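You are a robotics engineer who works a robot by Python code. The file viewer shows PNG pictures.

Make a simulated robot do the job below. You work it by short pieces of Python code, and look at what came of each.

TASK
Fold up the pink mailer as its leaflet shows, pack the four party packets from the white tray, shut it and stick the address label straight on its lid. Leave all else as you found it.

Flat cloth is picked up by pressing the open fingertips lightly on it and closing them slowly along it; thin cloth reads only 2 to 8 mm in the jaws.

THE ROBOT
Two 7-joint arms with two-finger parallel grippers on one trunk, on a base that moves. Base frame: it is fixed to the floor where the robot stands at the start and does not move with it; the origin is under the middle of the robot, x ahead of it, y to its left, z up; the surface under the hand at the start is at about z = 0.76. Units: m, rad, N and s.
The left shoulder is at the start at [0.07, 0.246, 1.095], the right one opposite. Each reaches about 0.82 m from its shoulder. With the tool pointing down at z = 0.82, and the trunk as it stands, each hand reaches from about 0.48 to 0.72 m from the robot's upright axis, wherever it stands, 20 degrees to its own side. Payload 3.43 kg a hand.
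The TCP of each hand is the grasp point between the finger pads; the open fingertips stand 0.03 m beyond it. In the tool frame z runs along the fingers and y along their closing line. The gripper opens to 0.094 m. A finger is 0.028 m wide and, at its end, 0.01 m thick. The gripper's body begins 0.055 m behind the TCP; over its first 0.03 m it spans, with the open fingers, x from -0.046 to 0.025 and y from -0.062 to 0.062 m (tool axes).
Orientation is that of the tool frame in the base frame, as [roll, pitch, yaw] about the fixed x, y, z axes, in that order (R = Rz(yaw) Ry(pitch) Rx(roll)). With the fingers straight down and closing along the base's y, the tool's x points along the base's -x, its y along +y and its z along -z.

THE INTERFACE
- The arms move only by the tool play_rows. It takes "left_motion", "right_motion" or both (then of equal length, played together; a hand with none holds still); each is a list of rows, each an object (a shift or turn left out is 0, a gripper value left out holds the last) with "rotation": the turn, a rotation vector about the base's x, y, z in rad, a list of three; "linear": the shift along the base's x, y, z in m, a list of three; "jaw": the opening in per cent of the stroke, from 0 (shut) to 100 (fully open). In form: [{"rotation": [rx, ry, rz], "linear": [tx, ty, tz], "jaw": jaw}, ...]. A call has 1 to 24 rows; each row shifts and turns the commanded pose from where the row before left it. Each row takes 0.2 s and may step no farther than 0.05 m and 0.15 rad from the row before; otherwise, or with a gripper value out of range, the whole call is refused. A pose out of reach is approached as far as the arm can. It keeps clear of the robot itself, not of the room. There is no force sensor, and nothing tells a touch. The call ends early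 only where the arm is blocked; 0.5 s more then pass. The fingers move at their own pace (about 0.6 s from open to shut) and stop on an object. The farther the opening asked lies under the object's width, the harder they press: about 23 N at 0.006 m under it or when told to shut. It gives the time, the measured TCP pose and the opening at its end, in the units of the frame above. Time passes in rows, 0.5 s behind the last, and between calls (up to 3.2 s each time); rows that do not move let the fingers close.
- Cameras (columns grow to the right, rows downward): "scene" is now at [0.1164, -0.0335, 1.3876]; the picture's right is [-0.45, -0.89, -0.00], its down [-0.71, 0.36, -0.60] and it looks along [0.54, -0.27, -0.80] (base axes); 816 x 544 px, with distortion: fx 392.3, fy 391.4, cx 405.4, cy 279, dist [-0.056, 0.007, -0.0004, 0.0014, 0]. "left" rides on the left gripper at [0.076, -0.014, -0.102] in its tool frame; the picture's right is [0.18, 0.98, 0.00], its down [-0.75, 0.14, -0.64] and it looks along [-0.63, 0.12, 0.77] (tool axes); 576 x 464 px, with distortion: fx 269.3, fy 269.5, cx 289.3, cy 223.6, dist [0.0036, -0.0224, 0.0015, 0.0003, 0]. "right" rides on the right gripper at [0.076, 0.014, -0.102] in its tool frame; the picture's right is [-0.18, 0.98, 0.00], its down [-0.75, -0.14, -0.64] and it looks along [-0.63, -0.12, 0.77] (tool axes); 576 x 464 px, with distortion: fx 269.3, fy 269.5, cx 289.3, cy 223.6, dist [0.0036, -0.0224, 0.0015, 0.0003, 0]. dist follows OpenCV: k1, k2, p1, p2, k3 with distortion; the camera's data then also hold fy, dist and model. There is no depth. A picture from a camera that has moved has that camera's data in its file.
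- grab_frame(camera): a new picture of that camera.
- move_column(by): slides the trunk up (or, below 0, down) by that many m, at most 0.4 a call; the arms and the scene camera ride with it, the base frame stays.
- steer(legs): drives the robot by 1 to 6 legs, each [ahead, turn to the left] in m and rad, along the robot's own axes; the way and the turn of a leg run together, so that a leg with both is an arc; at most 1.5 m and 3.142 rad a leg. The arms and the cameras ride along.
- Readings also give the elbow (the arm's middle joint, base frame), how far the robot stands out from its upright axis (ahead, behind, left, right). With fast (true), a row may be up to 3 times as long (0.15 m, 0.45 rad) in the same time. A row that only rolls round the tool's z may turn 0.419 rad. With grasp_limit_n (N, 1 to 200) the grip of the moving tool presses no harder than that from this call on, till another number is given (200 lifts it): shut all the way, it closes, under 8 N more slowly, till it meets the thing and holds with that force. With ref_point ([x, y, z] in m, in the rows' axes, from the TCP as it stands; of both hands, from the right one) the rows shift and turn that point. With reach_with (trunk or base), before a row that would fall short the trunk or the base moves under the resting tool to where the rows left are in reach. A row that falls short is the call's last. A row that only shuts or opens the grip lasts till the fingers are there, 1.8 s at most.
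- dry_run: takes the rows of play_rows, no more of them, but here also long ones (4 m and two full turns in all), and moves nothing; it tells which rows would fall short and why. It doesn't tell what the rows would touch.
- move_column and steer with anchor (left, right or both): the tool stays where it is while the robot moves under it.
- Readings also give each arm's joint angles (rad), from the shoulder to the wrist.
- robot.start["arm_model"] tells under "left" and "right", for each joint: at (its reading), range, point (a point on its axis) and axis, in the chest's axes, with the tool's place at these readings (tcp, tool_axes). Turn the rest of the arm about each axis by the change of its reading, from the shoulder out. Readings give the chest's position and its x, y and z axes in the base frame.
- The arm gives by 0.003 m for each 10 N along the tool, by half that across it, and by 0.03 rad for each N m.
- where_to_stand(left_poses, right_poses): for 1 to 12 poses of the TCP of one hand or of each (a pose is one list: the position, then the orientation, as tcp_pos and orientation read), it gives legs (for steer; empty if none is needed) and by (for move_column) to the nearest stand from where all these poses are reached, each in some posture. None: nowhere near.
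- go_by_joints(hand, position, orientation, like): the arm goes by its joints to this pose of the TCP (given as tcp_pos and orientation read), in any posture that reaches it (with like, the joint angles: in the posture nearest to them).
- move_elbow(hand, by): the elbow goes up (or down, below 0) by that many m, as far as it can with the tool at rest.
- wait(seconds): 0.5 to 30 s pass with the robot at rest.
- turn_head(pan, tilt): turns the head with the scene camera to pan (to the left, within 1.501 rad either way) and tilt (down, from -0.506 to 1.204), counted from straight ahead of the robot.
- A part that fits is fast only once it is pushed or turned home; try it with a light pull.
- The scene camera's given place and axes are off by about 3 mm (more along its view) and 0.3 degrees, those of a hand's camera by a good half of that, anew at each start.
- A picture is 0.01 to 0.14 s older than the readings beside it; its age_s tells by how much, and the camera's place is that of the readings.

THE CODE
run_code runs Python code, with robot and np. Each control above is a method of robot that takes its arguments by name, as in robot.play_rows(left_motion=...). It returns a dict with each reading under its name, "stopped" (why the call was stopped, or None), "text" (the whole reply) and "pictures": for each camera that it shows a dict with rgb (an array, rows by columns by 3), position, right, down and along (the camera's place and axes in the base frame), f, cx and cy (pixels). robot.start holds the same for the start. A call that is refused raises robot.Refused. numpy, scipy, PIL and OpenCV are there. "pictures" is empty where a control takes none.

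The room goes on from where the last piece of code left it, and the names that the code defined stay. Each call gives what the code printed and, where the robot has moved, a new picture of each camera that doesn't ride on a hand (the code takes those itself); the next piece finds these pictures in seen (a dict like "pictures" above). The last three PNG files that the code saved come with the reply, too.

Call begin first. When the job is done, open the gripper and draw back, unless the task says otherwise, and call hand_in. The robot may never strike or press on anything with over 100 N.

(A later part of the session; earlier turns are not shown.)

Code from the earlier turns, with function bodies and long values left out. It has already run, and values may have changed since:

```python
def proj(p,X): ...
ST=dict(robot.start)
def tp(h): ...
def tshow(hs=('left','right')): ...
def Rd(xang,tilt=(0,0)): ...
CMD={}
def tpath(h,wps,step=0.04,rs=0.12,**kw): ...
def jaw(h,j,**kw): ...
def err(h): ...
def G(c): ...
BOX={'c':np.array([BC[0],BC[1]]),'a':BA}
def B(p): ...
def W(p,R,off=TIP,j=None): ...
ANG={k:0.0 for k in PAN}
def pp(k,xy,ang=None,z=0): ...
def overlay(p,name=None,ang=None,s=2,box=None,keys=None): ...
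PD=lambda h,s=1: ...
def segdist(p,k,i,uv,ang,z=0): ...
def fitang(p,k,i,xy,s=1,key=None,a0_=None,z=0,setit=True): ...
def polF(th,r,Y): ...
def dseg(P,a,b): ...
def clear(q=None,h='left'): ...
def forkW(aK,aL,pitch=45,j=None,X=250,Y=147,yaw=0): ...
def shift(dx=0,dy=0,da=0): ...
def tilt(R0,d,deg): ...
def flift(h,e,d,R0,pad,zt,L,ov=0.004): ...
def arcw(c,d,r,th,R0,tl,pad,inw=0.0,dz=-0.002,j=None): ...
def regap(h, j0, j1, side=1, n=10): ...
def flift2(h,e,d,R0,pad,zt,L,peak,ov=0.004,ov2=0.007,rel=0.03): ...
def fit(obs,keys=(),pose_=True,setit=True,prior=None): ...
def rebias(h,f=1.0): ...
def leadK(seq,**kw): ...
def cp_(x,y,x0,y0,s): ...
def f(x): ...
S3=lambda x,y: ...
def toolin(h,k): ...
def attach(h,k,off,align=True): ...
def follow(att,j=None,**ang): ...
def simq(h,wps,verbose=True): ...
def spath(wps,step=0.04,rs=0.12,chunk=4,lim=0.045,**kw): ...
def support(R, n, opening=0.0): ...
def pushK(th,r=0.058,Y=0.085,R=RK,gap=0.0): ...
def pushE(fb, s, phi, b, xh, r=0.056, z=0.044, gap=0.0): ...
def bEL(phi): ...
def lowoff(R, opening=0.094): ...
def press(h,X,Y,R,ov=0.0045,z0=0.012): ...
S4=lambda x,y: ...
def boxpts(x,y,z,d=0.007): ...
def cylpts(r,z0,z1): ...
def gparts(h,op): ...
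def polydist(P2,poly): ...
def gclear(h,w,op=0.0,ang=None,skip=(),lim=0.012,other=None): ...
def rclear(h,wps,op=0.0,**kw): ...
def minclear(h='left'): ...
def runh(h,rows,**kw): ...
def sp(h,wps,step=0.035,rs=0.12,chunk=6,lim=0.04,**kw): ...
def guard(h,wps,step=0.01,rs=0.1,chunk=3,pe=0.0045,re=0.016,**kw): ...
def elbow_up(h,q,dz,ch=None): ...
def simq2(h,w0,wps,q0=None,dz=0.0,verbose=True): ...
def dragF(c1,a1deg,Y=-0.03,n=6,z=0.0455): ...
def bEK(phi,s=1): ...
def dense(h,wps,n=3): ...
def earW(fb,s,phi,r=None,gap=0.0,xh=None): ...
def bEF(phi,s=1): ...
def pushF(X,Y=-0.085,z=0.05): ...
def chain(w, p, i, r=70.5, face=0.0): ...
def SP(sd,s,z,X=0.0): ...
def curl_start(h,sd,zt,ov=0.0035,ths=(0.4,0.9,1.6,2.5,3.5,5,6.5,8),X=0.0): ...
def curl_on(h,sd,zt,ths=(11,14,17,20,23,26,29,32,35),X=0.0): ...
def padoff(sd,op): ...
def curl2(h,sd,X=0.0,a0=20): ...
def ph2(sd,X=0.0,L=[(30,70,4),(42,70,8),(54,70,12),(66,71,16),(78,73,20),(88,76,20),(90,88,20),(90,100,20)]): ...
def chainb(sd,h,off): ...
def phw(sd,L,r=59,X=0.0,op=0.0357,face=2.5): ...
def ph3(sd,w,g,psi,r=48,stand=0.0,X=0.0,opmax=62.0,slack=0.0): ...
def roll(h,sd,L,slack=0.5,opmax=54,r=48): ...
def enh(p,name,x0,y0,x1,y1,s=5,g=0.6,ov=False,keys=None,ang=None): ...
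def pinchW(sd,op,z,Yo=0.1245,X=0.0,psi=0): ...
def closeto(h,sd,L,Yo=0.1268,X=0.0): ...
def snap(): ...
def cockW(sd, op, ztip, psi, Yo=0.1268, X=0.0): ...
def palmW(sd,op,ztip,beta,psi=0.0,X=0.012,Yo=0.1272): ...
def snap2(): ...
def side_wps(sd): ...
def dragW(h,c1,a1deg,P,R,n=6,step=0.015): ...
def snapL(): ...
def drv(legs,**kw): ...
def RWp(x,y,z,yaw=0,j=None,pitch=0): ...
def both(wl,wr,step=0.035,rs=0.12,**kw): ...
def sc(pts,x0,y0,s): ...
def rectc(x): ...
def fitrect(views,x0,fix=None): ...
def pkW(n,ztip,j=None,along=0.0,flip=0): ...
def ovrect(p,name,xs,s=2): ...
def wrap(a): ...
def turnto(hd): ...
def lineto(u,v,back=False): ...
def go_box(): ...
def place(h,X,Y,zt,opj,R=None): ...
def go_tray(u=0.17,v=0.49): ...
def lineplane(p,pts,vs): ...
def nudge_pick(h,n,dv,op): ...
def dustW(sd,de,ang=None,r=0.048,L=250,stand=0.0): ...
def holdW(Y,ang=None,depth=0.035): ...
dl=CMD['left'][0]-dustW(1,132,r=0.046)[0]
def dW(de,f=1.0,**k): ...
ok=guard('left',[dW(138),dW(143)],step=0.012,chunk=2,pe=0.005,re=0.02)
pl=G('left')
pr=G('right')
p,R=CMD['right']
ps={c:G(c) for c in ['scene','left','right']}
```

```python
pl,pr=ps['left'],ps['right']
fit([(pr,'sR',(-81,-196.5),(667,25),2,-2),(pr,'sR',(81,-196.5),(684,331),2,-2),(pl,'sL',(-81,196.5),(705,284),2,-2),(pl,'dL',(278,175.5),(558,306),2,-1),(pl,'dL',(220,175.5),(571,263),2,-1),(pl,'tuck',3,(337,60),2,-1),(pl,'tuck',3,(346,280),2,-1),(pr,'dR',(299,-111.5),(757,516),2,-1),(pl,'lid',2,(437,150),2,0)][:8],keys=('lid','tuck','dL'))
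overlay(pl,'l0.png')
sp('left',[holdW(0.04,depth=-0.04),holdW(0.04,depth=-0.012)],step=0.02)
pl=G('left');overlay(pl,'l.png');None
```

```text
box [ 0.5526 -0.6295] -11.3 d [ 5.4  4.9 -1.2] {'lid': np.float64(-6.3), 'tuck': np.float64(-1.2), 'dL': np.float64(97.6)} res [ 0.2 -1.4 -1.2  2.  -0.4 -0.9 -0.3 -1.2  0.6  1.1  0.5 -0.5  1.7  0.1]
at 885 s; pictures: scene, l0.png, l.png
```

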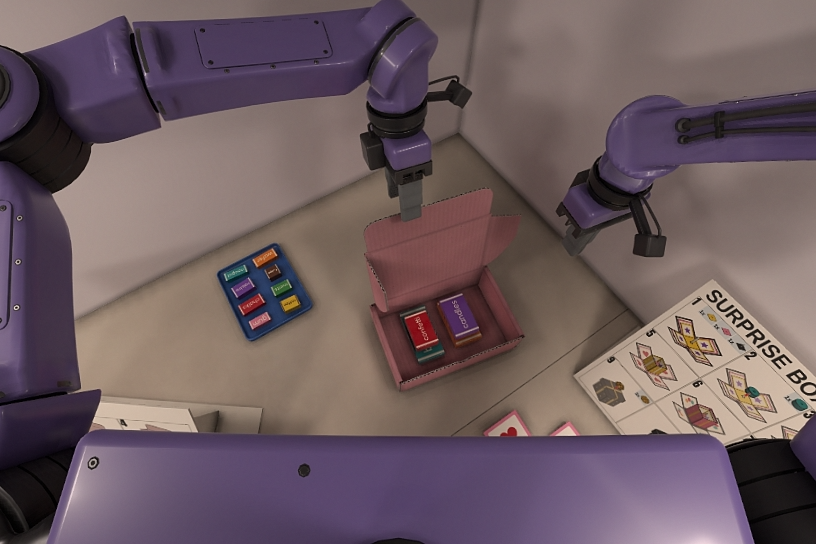

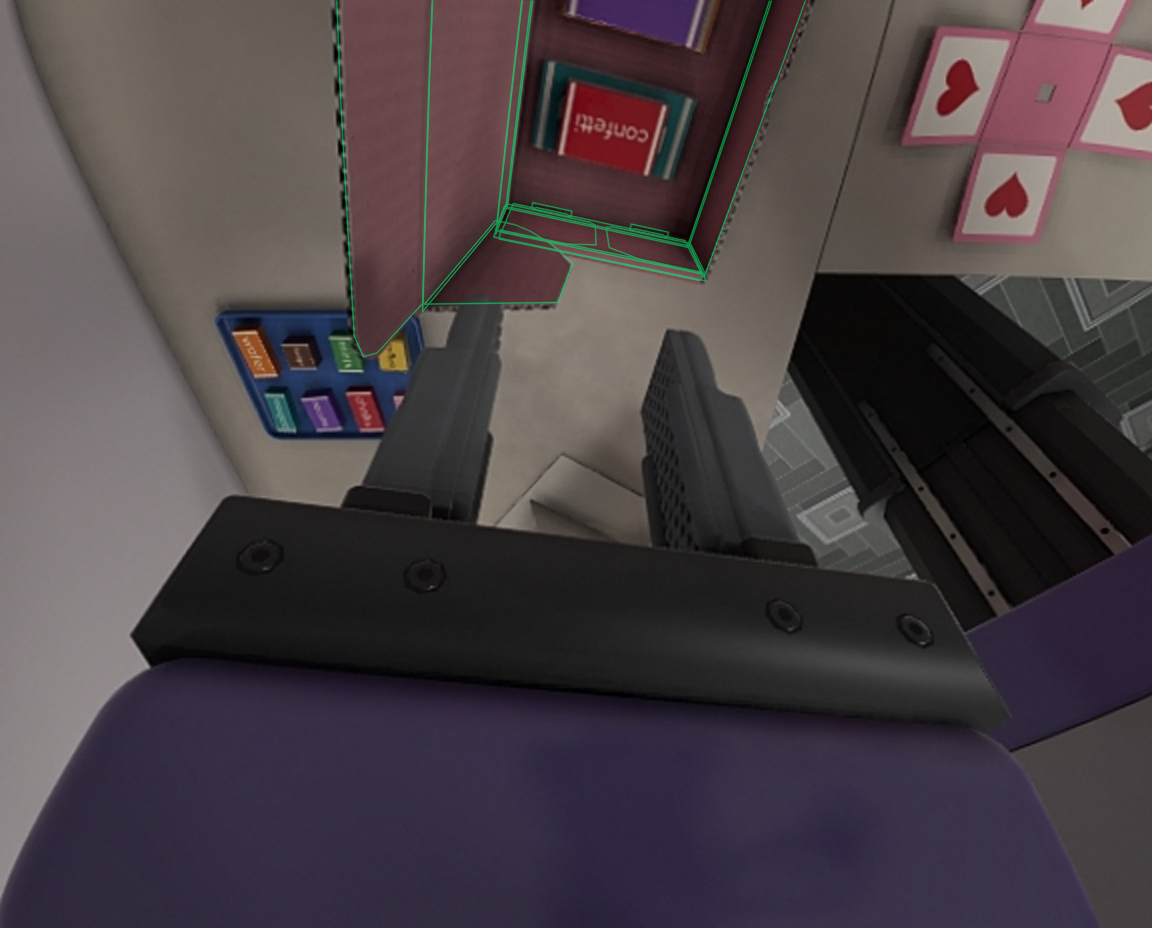

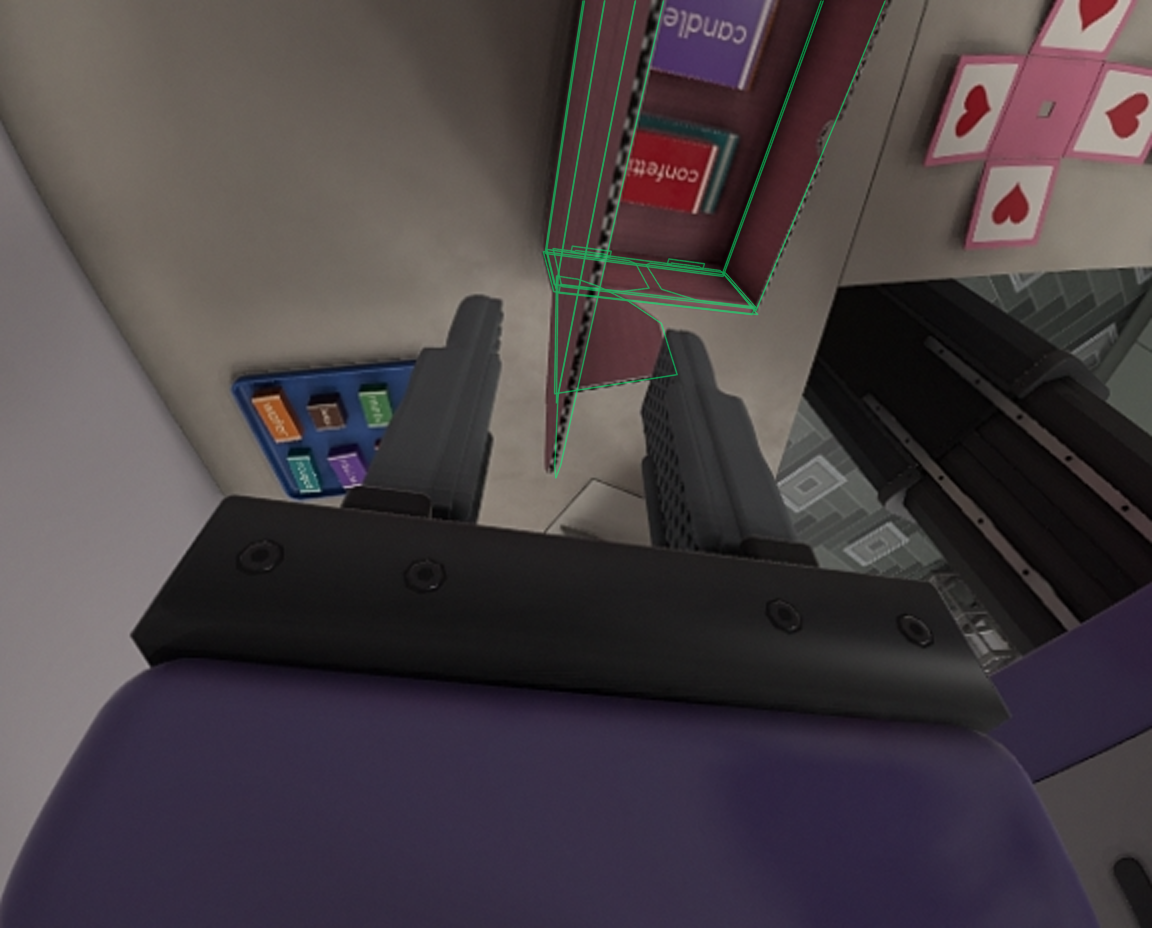

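```python
ANG['dL']=96
tpath('left',[holdW(0.04,depth=0.032)],step=0.012)
jaw('left',0);print(ST['left_opening'],err('left'))
wps=[W([0.03,-0.20,0.26],Rd(180)),dustW(-1,0,L=325,stand=0.014),dustW(-1,0,stand=0.010)]
for w in wps: print(gclear('right',w,0,other=(tp('left'),0.006),lim=0.015))
simq('right',wps)
sp('right',wps,step=0.025);print(err('right'));rebias('right',0.5)
pr=G('right');overlay(pr,'r0.png')
ok=guard('right',[dustW(-1,de,r=0.046) for de in range(0,106,15)],step=0.012,chunk=3,pe=0.005,re=0.02);print(ok,err('right'),err('left'))
if ok:
    ok=guard('right',[dustW(-1,de,r=0.046) for de in (115,124,132,139)],step=0.012,chunk=2,pe=0.005,re=0.02);print(ok,err('right'),err('left'))
pr=G('right');overlay(pr,'r.png',ang={**ANG,'dR':139});None
```

```text
0.0066 (array([ 0.0011, -0.0002, -0.0007]), array([-0.003,  0.003, -0.002]))
{}
{}
{'f+:dR': 10, 'f-:dR': 11}
[ 0.543 -0.832  1.053] [ 2.54  0.54  0.32  1.93 -0.56 -1.04  0.49] e 0.0 clr 0.183 wrist [0.54, -0.83, 1.24] elb [0.27, -0.81, 1.44]
[ 0.653 -0.822  1.03 ] [ 2.03  0.41  0.62  1.25 -0.07 -1.46  0.32] e 0.0 clr 0.265 wrist [0.67, -0.89, 1.21] elb [0.36, -0.83, 1.34]
[ 0.64  -0.82   0.956] [ 1.91  0.42  0.6   1.26 -0.16 -1.29  0.23] e 0.0 clr 0.225 wrist [0.65, -0.89, 1.13] elb [0.37, -0.83, 1.31]
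(array([-0.0027,  0.002 ,  0.0006]), array([ 0.006, -0.003,  0.001]))
GUARD stop at row 9 of 14 [ 0.0021 -0.0025  0.0015] [-0.005 -0.006 -0.005] [ 0.0647 -0.151   0.1742]
False (array([ 0.0021, -0.0025,  0.0015]), array([-0.005, -0.006, -0.005])) (array([ 0.0001,  0.0015, -0.0028]), array([ 0.004,  0.004, -0.015]))
at 893 s; pictures: scene, r0.png, r.png
```

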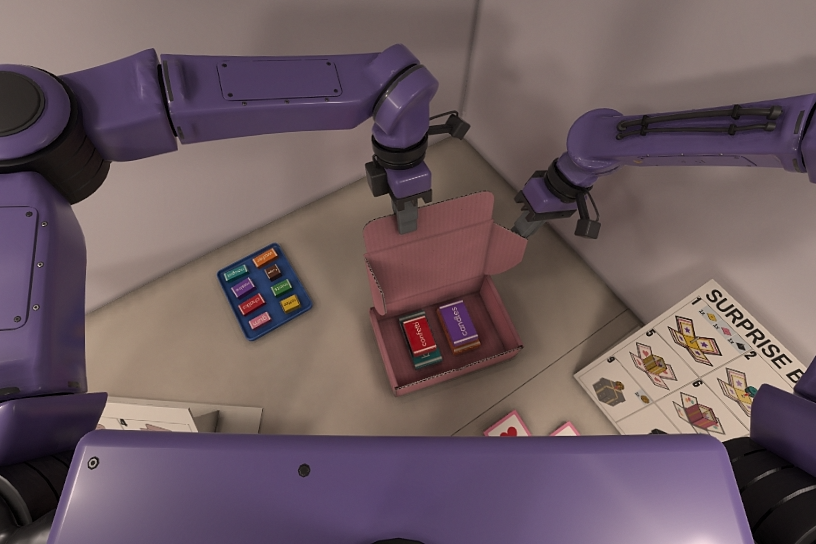

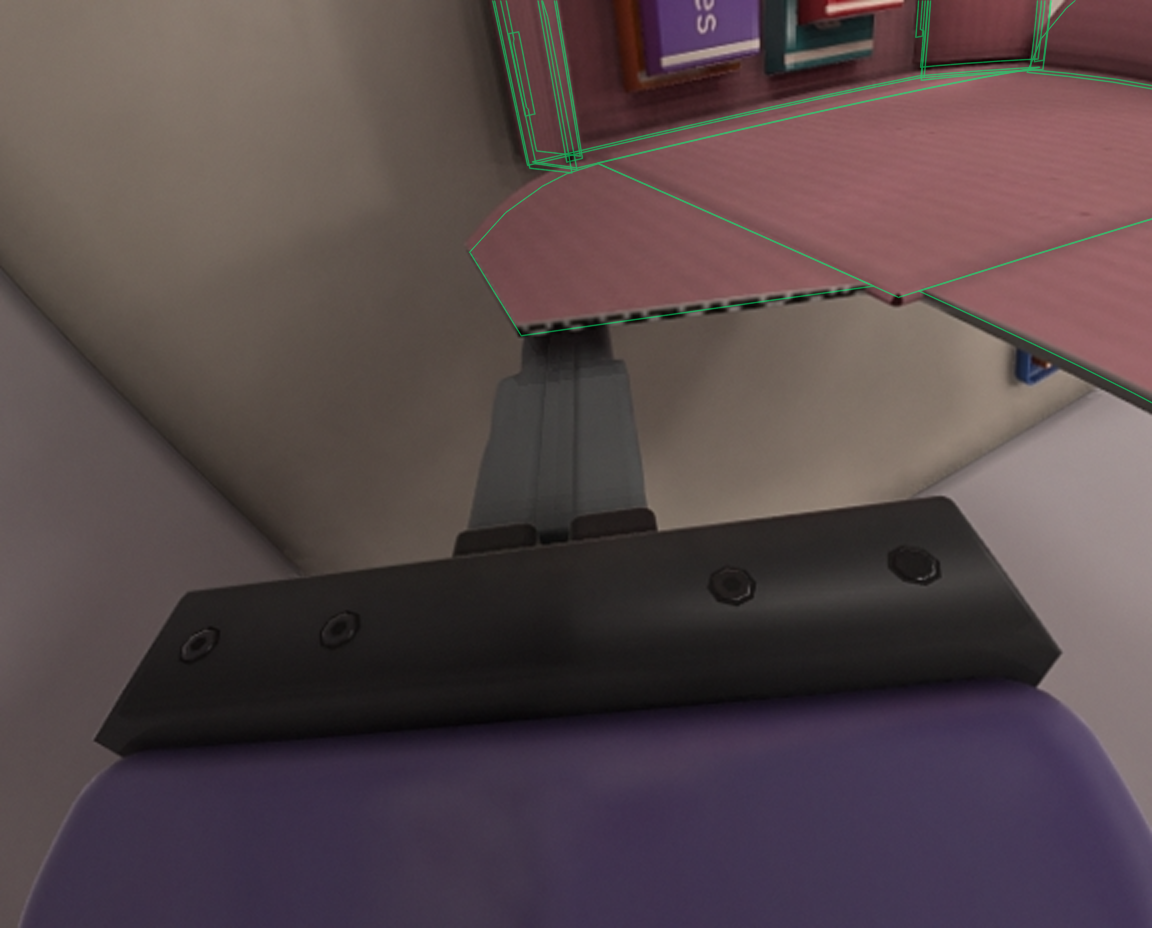

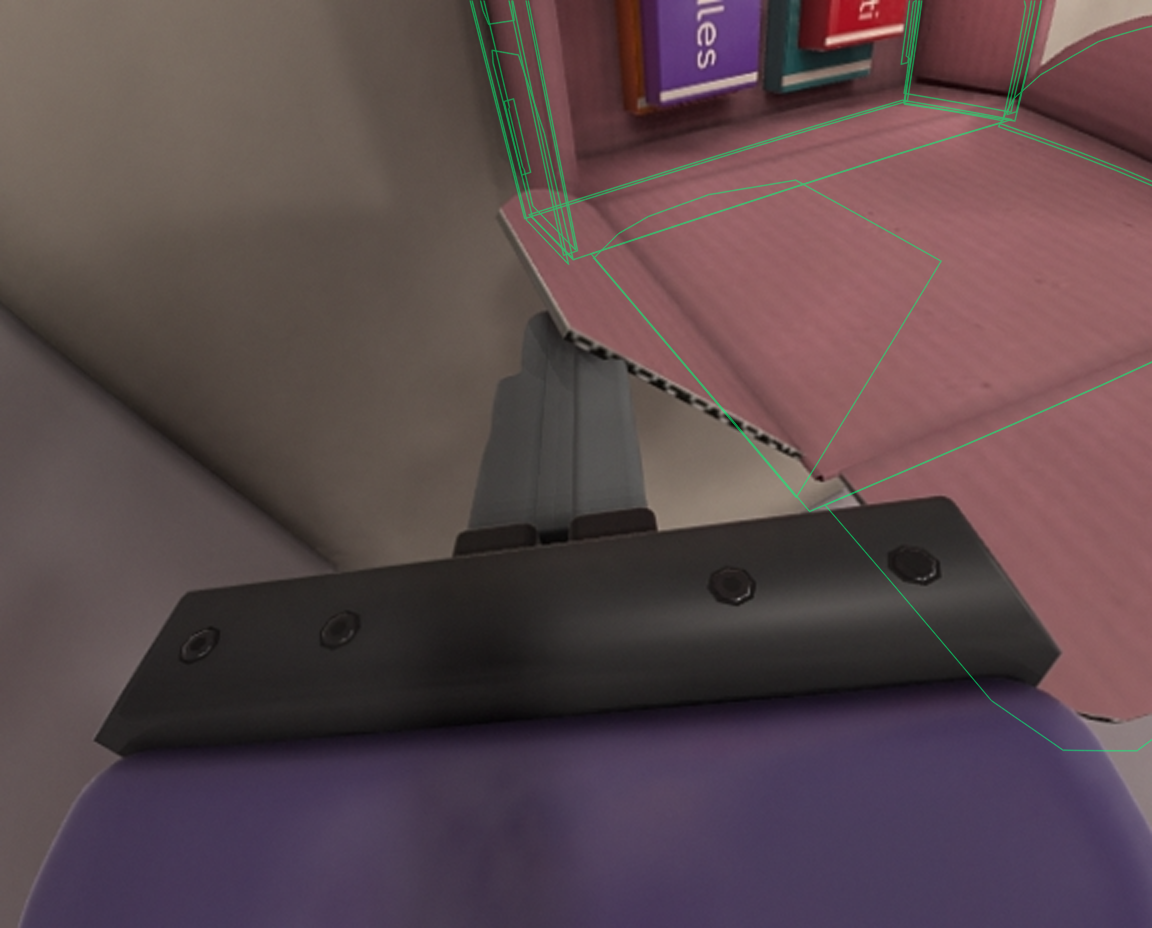

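```python
ANG['dR']=45
fit([(pr,'dR',(278,-175.5),(566,335),2,-1),(pr,'dR',(220,-175.5),(499,212),2,-1),(pr,'lid',(305,-111.5),(820,479),2,-1),(pr,'base',(78.5,115),(918,79),2,0),(pr,'base',(78.5,-112),(580,160),2,0)],keys=('lid','dR'))
ANG['tuck']=-7.5-ANG['lid']
overlay(pr,'r0.png')
de0=ANG['dR'];print(CMD['right'][0]-dustW(-1,de0,r=0.046)[0])
```

```text
box [ 0.5402 -0.6095] -14.93 d [-12.4  20.   -3.6] {'lid': np.float64(-11.0), 'dR': np.float64(32.2)} res [  5.8   3.    5.2   2.3   6.4  -4.7  -2.3   1.1 -14.5  -1.9]
[-0.0051  0.0008  0.0035]
at 893 s; pictures: r0.png
```

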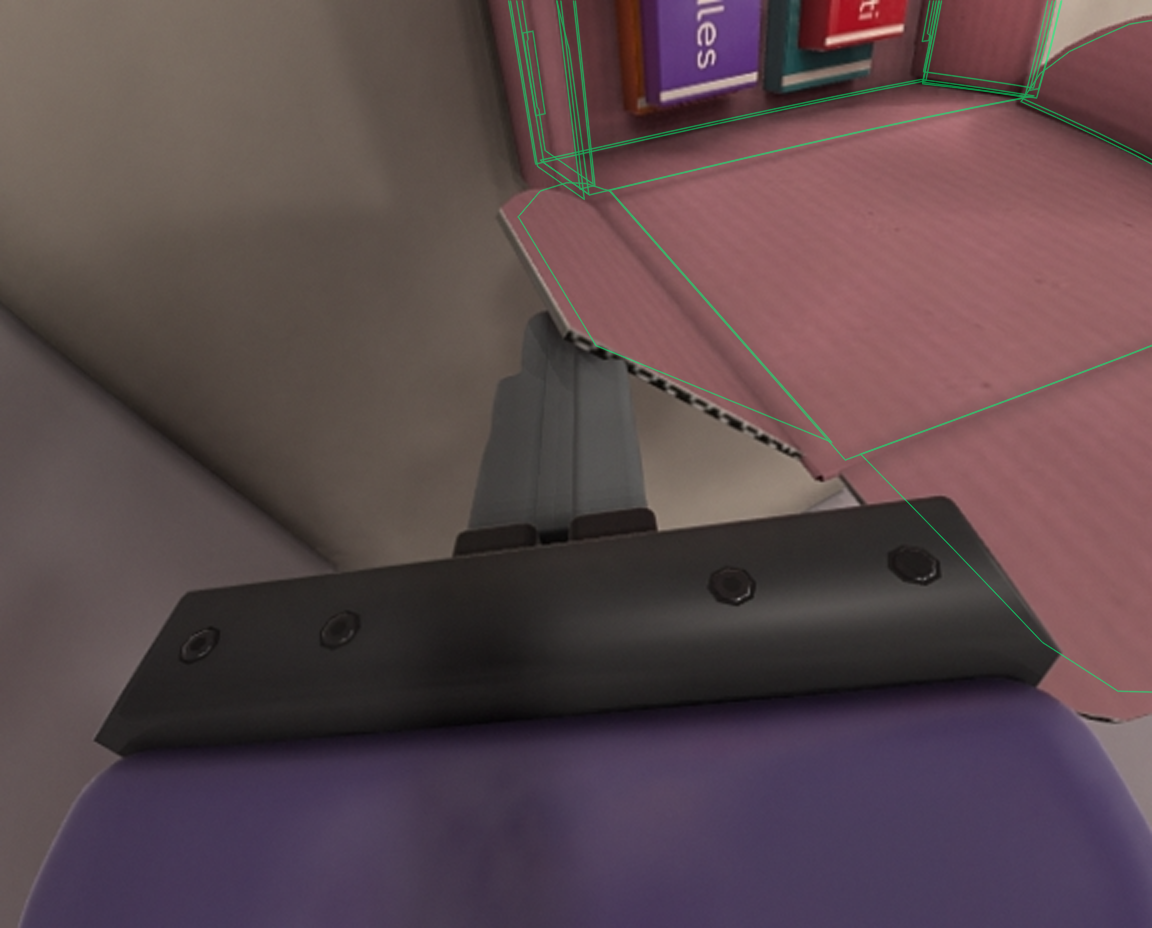

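```python
fit([(pr,'dR',(278,-175.5),(566,335),2,-1),(pr,'dR',(220,-175.5),(499,212),2,-1),(pr,'lid',(305,-111.5),(820,479),2,-1),(pr,'base',(78.5,115),(918,79),2,0),(pr,'base',2,(620,150),2,0)][:4],keys=('lid','dR'))
ANG['tuck']=-7.5-ANG['lid']
overlay(pr,'r0.png')
de0=ANG['dR'];dl=CMD['right'][0]-dustW(-1,de0,r=0.046)[0];print(dl)
des=list(np.arange(de0+14,104,14))+[105]
ok=guard('right',[dustW(-1,de,r=0.046) for de in des],step=0.012,chunk=3,pe=0.008,re=0.022);print(ok,err('right'),err('left'))
pr=G('right');overlay(pr,'r.png',ang={**ANG,'dR':105});None
```

```text
box [ 0.5351 -0.6074] -17.05 d [-5.1  2.1 -2.1] {'lid': np.float64(-15.4), 'dR': np.float64(30.1)} res [ 2.3  3.9  1.2 -1.5  0.4 -4.  -4.3 -0.4]
[-0.0018  0.0033  0.0052]
True (array([ 0.0015, -0.0026,  0.0006]), array([-0.004, -0.002, -0.004])) (array([-0.    ,  0.0013, -0.0022]), array([ 0.001,  0.007, -0.014]))
at 897 s; pictures: scene, r0.png, r.png
```

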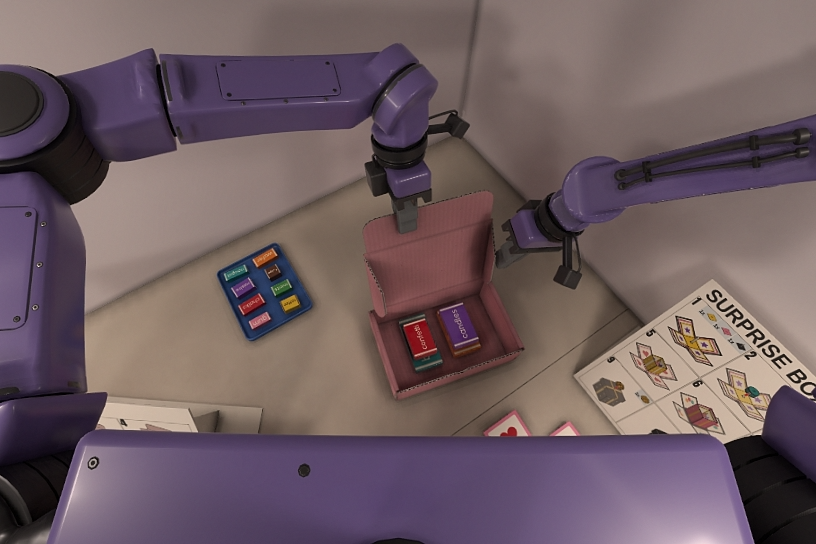

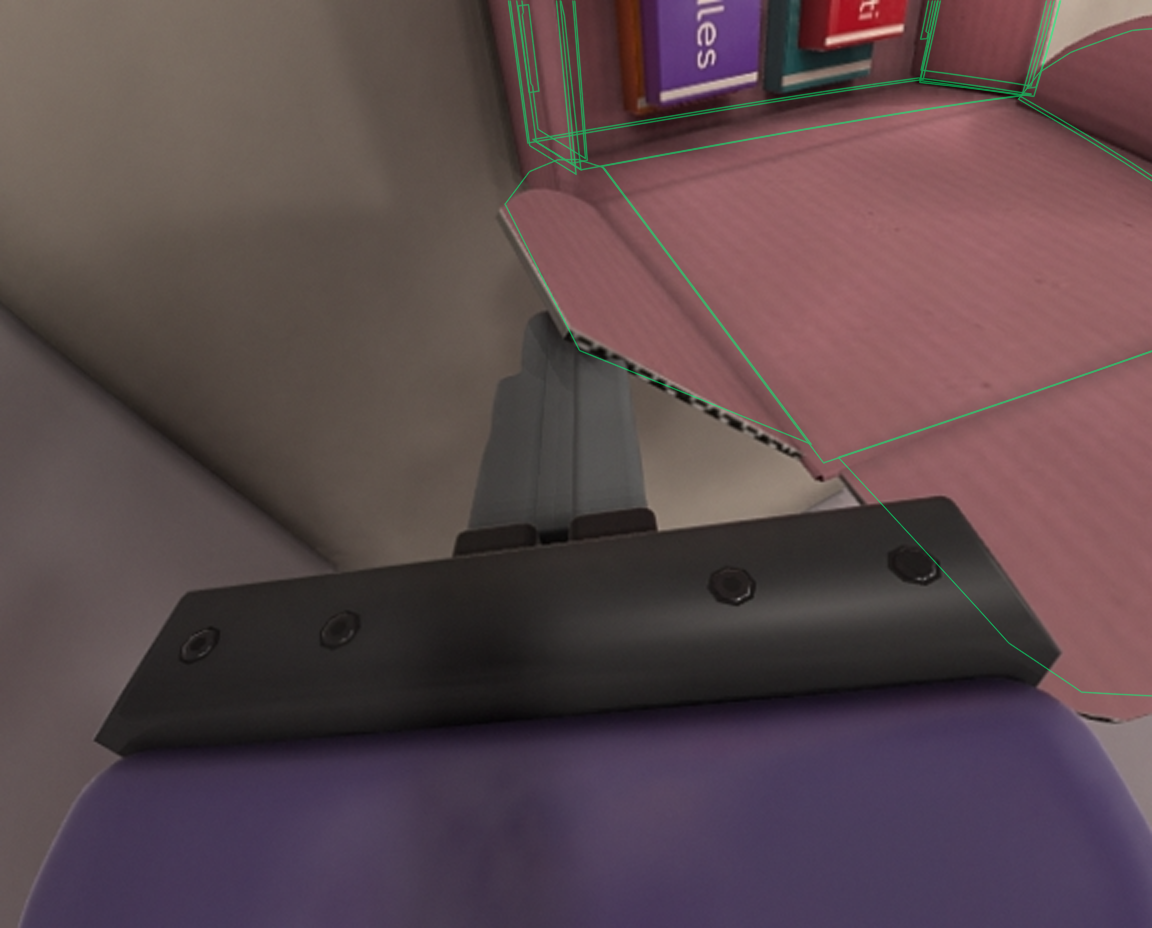

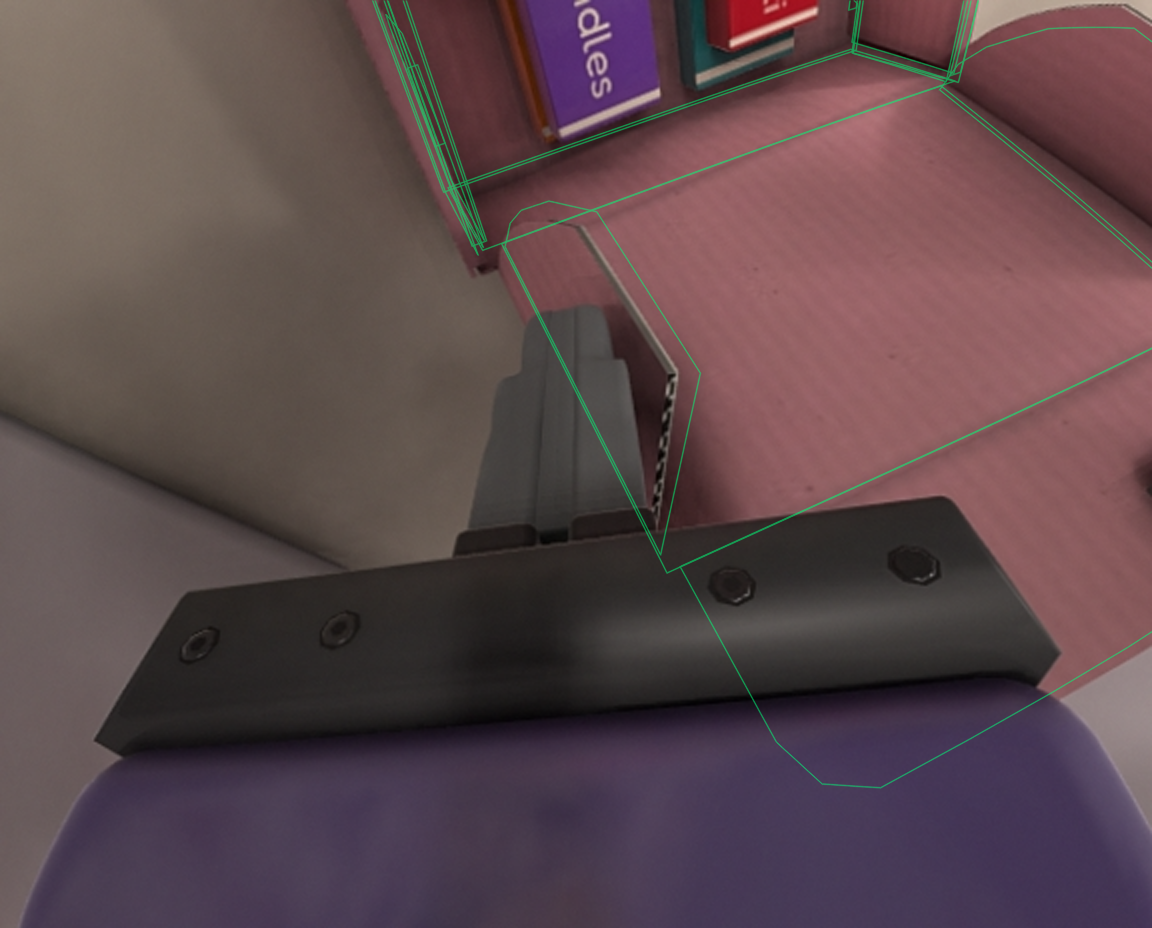

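```python
ok=guard('right',[dustW(-1,de,r=0.046) for de in (115,124,132,139,144)],step=0.012,chunk=2,pe=0.008,re=0.022);print(ok,err('right'),err('left'))
pr=G('right');overlay(pr,'r.png',ang={**ANG,'dR':144});None
```

```text
True (array([ 0.0001, -0.0024,  0.0008]), array([-0.   , -0.001, -0.004])) (array([ 0.0011,  0.0024, -0.0008]), array([-0.001,  0.001, -0.012]))
at 899 s; pictures: scene, r.png
```

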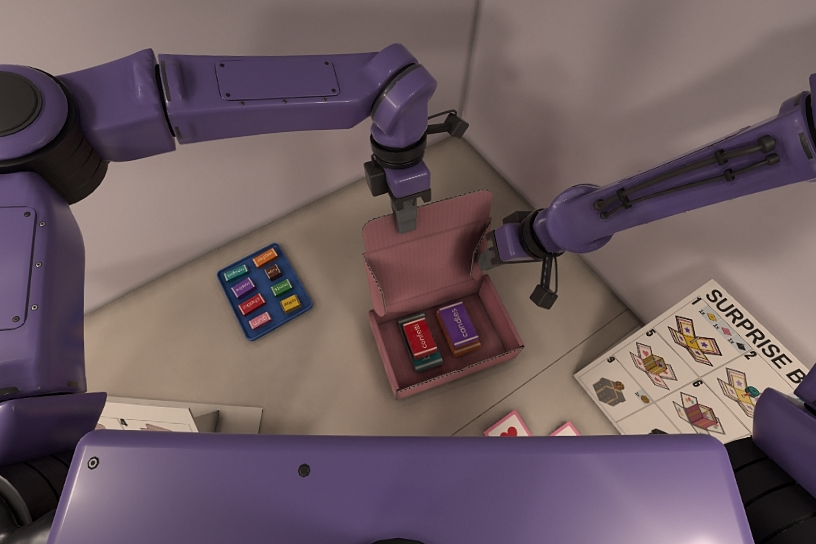

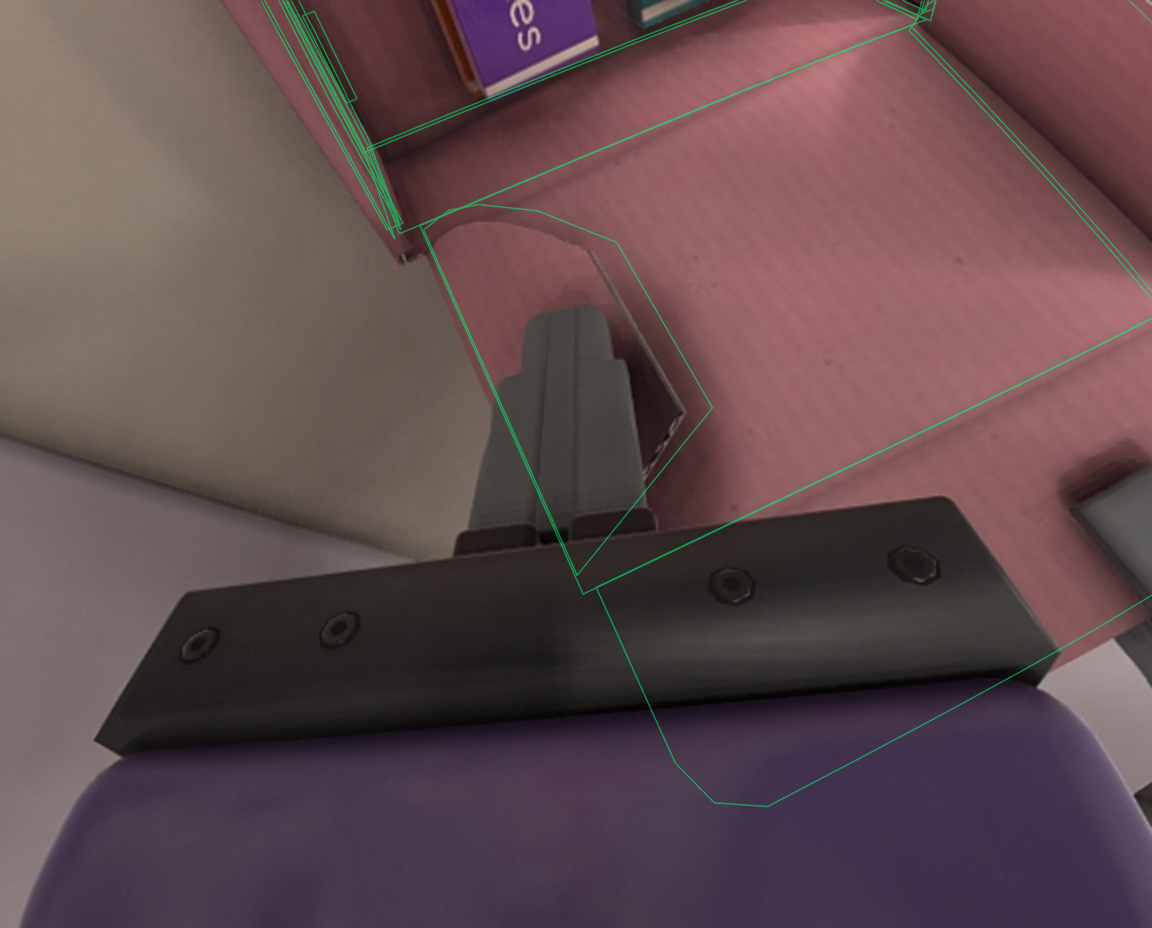

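```python
ok=guard('right',[dustW(-1,de,r=0.048) for de in (150,155,160)],step=0.012,chunk=2,pe=0.008,re=0.022);print(ok,err('right'),err('left'))
pr=G('right');overlay(pr,'r0.png',ang={**ANG,'dR':144})
tpath('right',[dustW(-1,de,r=0.046) for de in (145,130,115,100,85,70)]+[dustW(-1,70,r=0.046,stand=0.014)],step=0.01)
jaw('left',45)
p,R=CMD['left'];tpath('left',[(p-R.apply([0,0,0.07]),R,None)],step=0.02)
ANG['dR']=95
sp('right',[W([-0.03,-0.15,0.25],Rd(180))],step=0.03)
pr=G('right');overlay(pr,'r.png');pl=G('left');overlay(pl,'l.png');None
```

```text
GUARD stop at row 4 of 3 [-0.0028 -0.0073  0.0007] [-0.012  0.    -0.022] [ 0.0793 -0.0796  0.1746]
False (array([-0.0028, -0.0073,  0.0007]), array([-0.012,  0.   , -0.022])) (array([0.0025, 0.0041, 0.0004]), array([ 0.002, -0.005, -0.011]))
at 907 s; pictures: scene, r0.png, r.png, l.png
```

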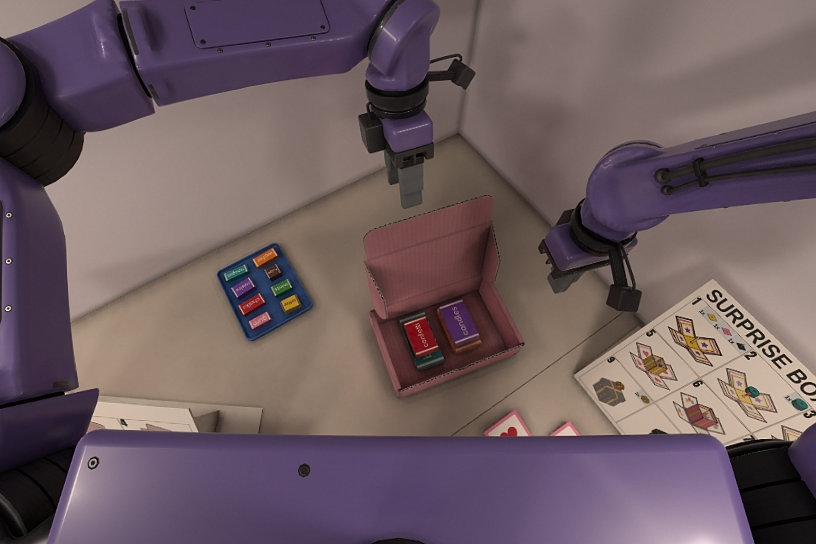

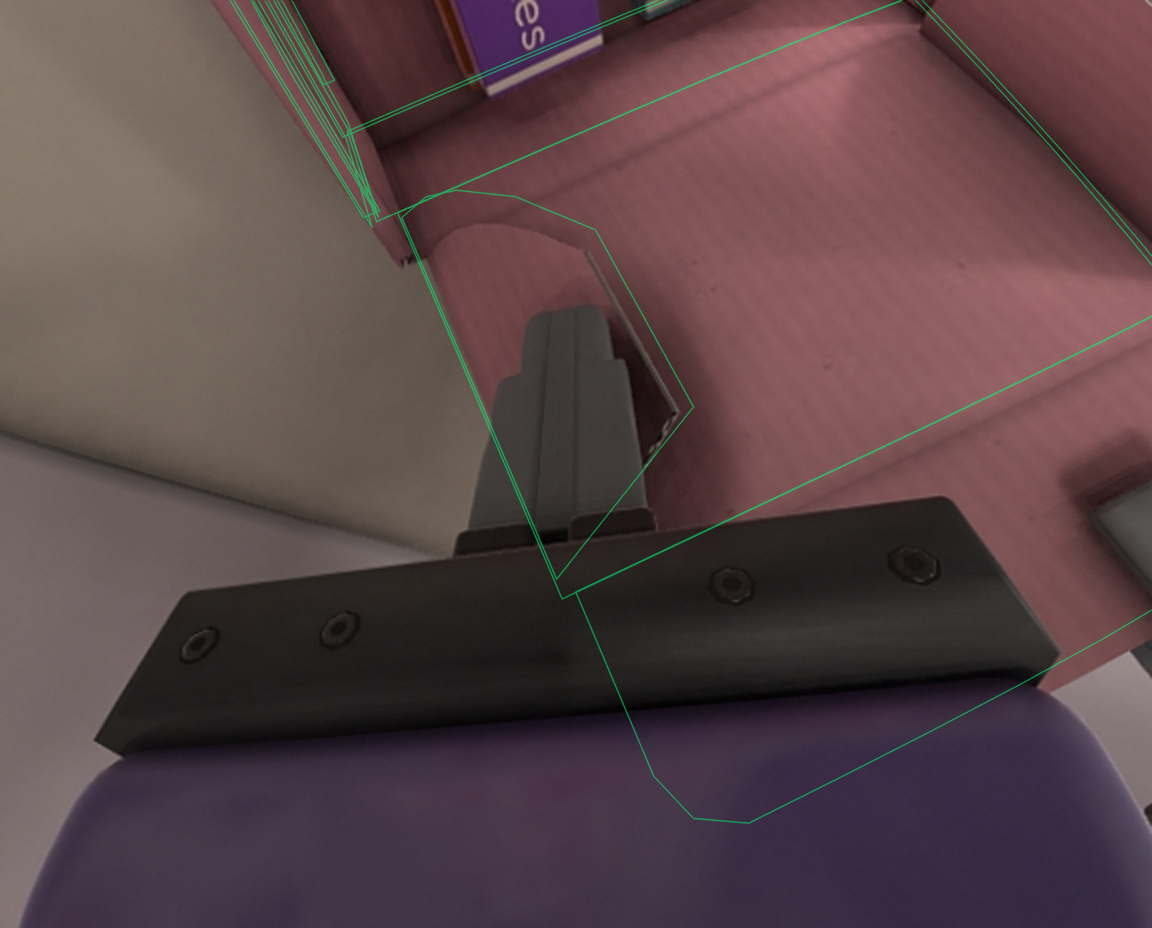

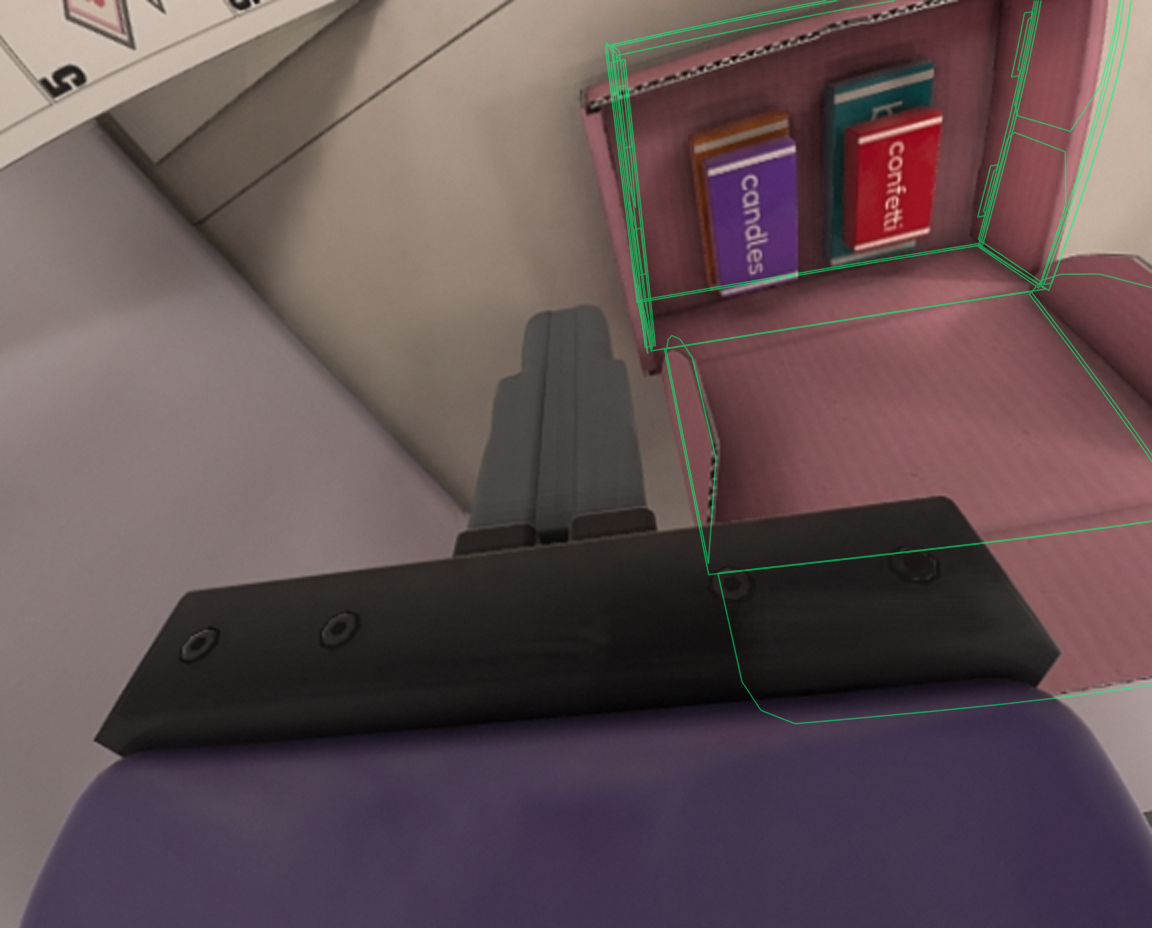

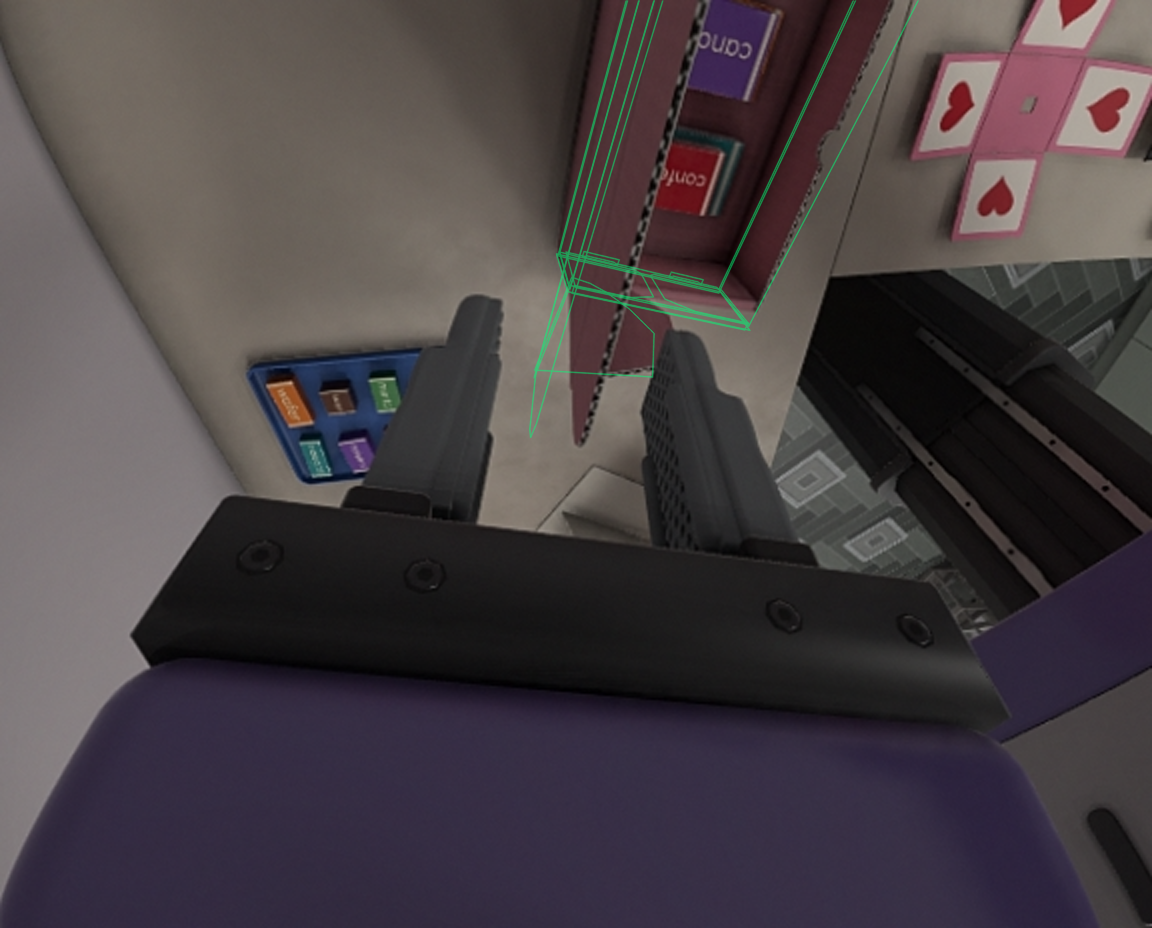

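```python
BOX['c']=np.array([0.542,-0.622]);BOX['a']=np.radians(-11.3);ANG.update(lid=-8,tuck=2)
sp('left',[W([0.0,0.08,0.335],Rd(-110)),W([-0.04,0.14,0.27],Rd(180),j=0),W([-0.04,0.15,0.24],Rd(180))],step=0.03)
pl=G('left');overlay(pl,'l.png');pr=G('right');overlay(pr,'r.png');None
```

```text
at 913 s; pictures: scene, l.png, r.png
```

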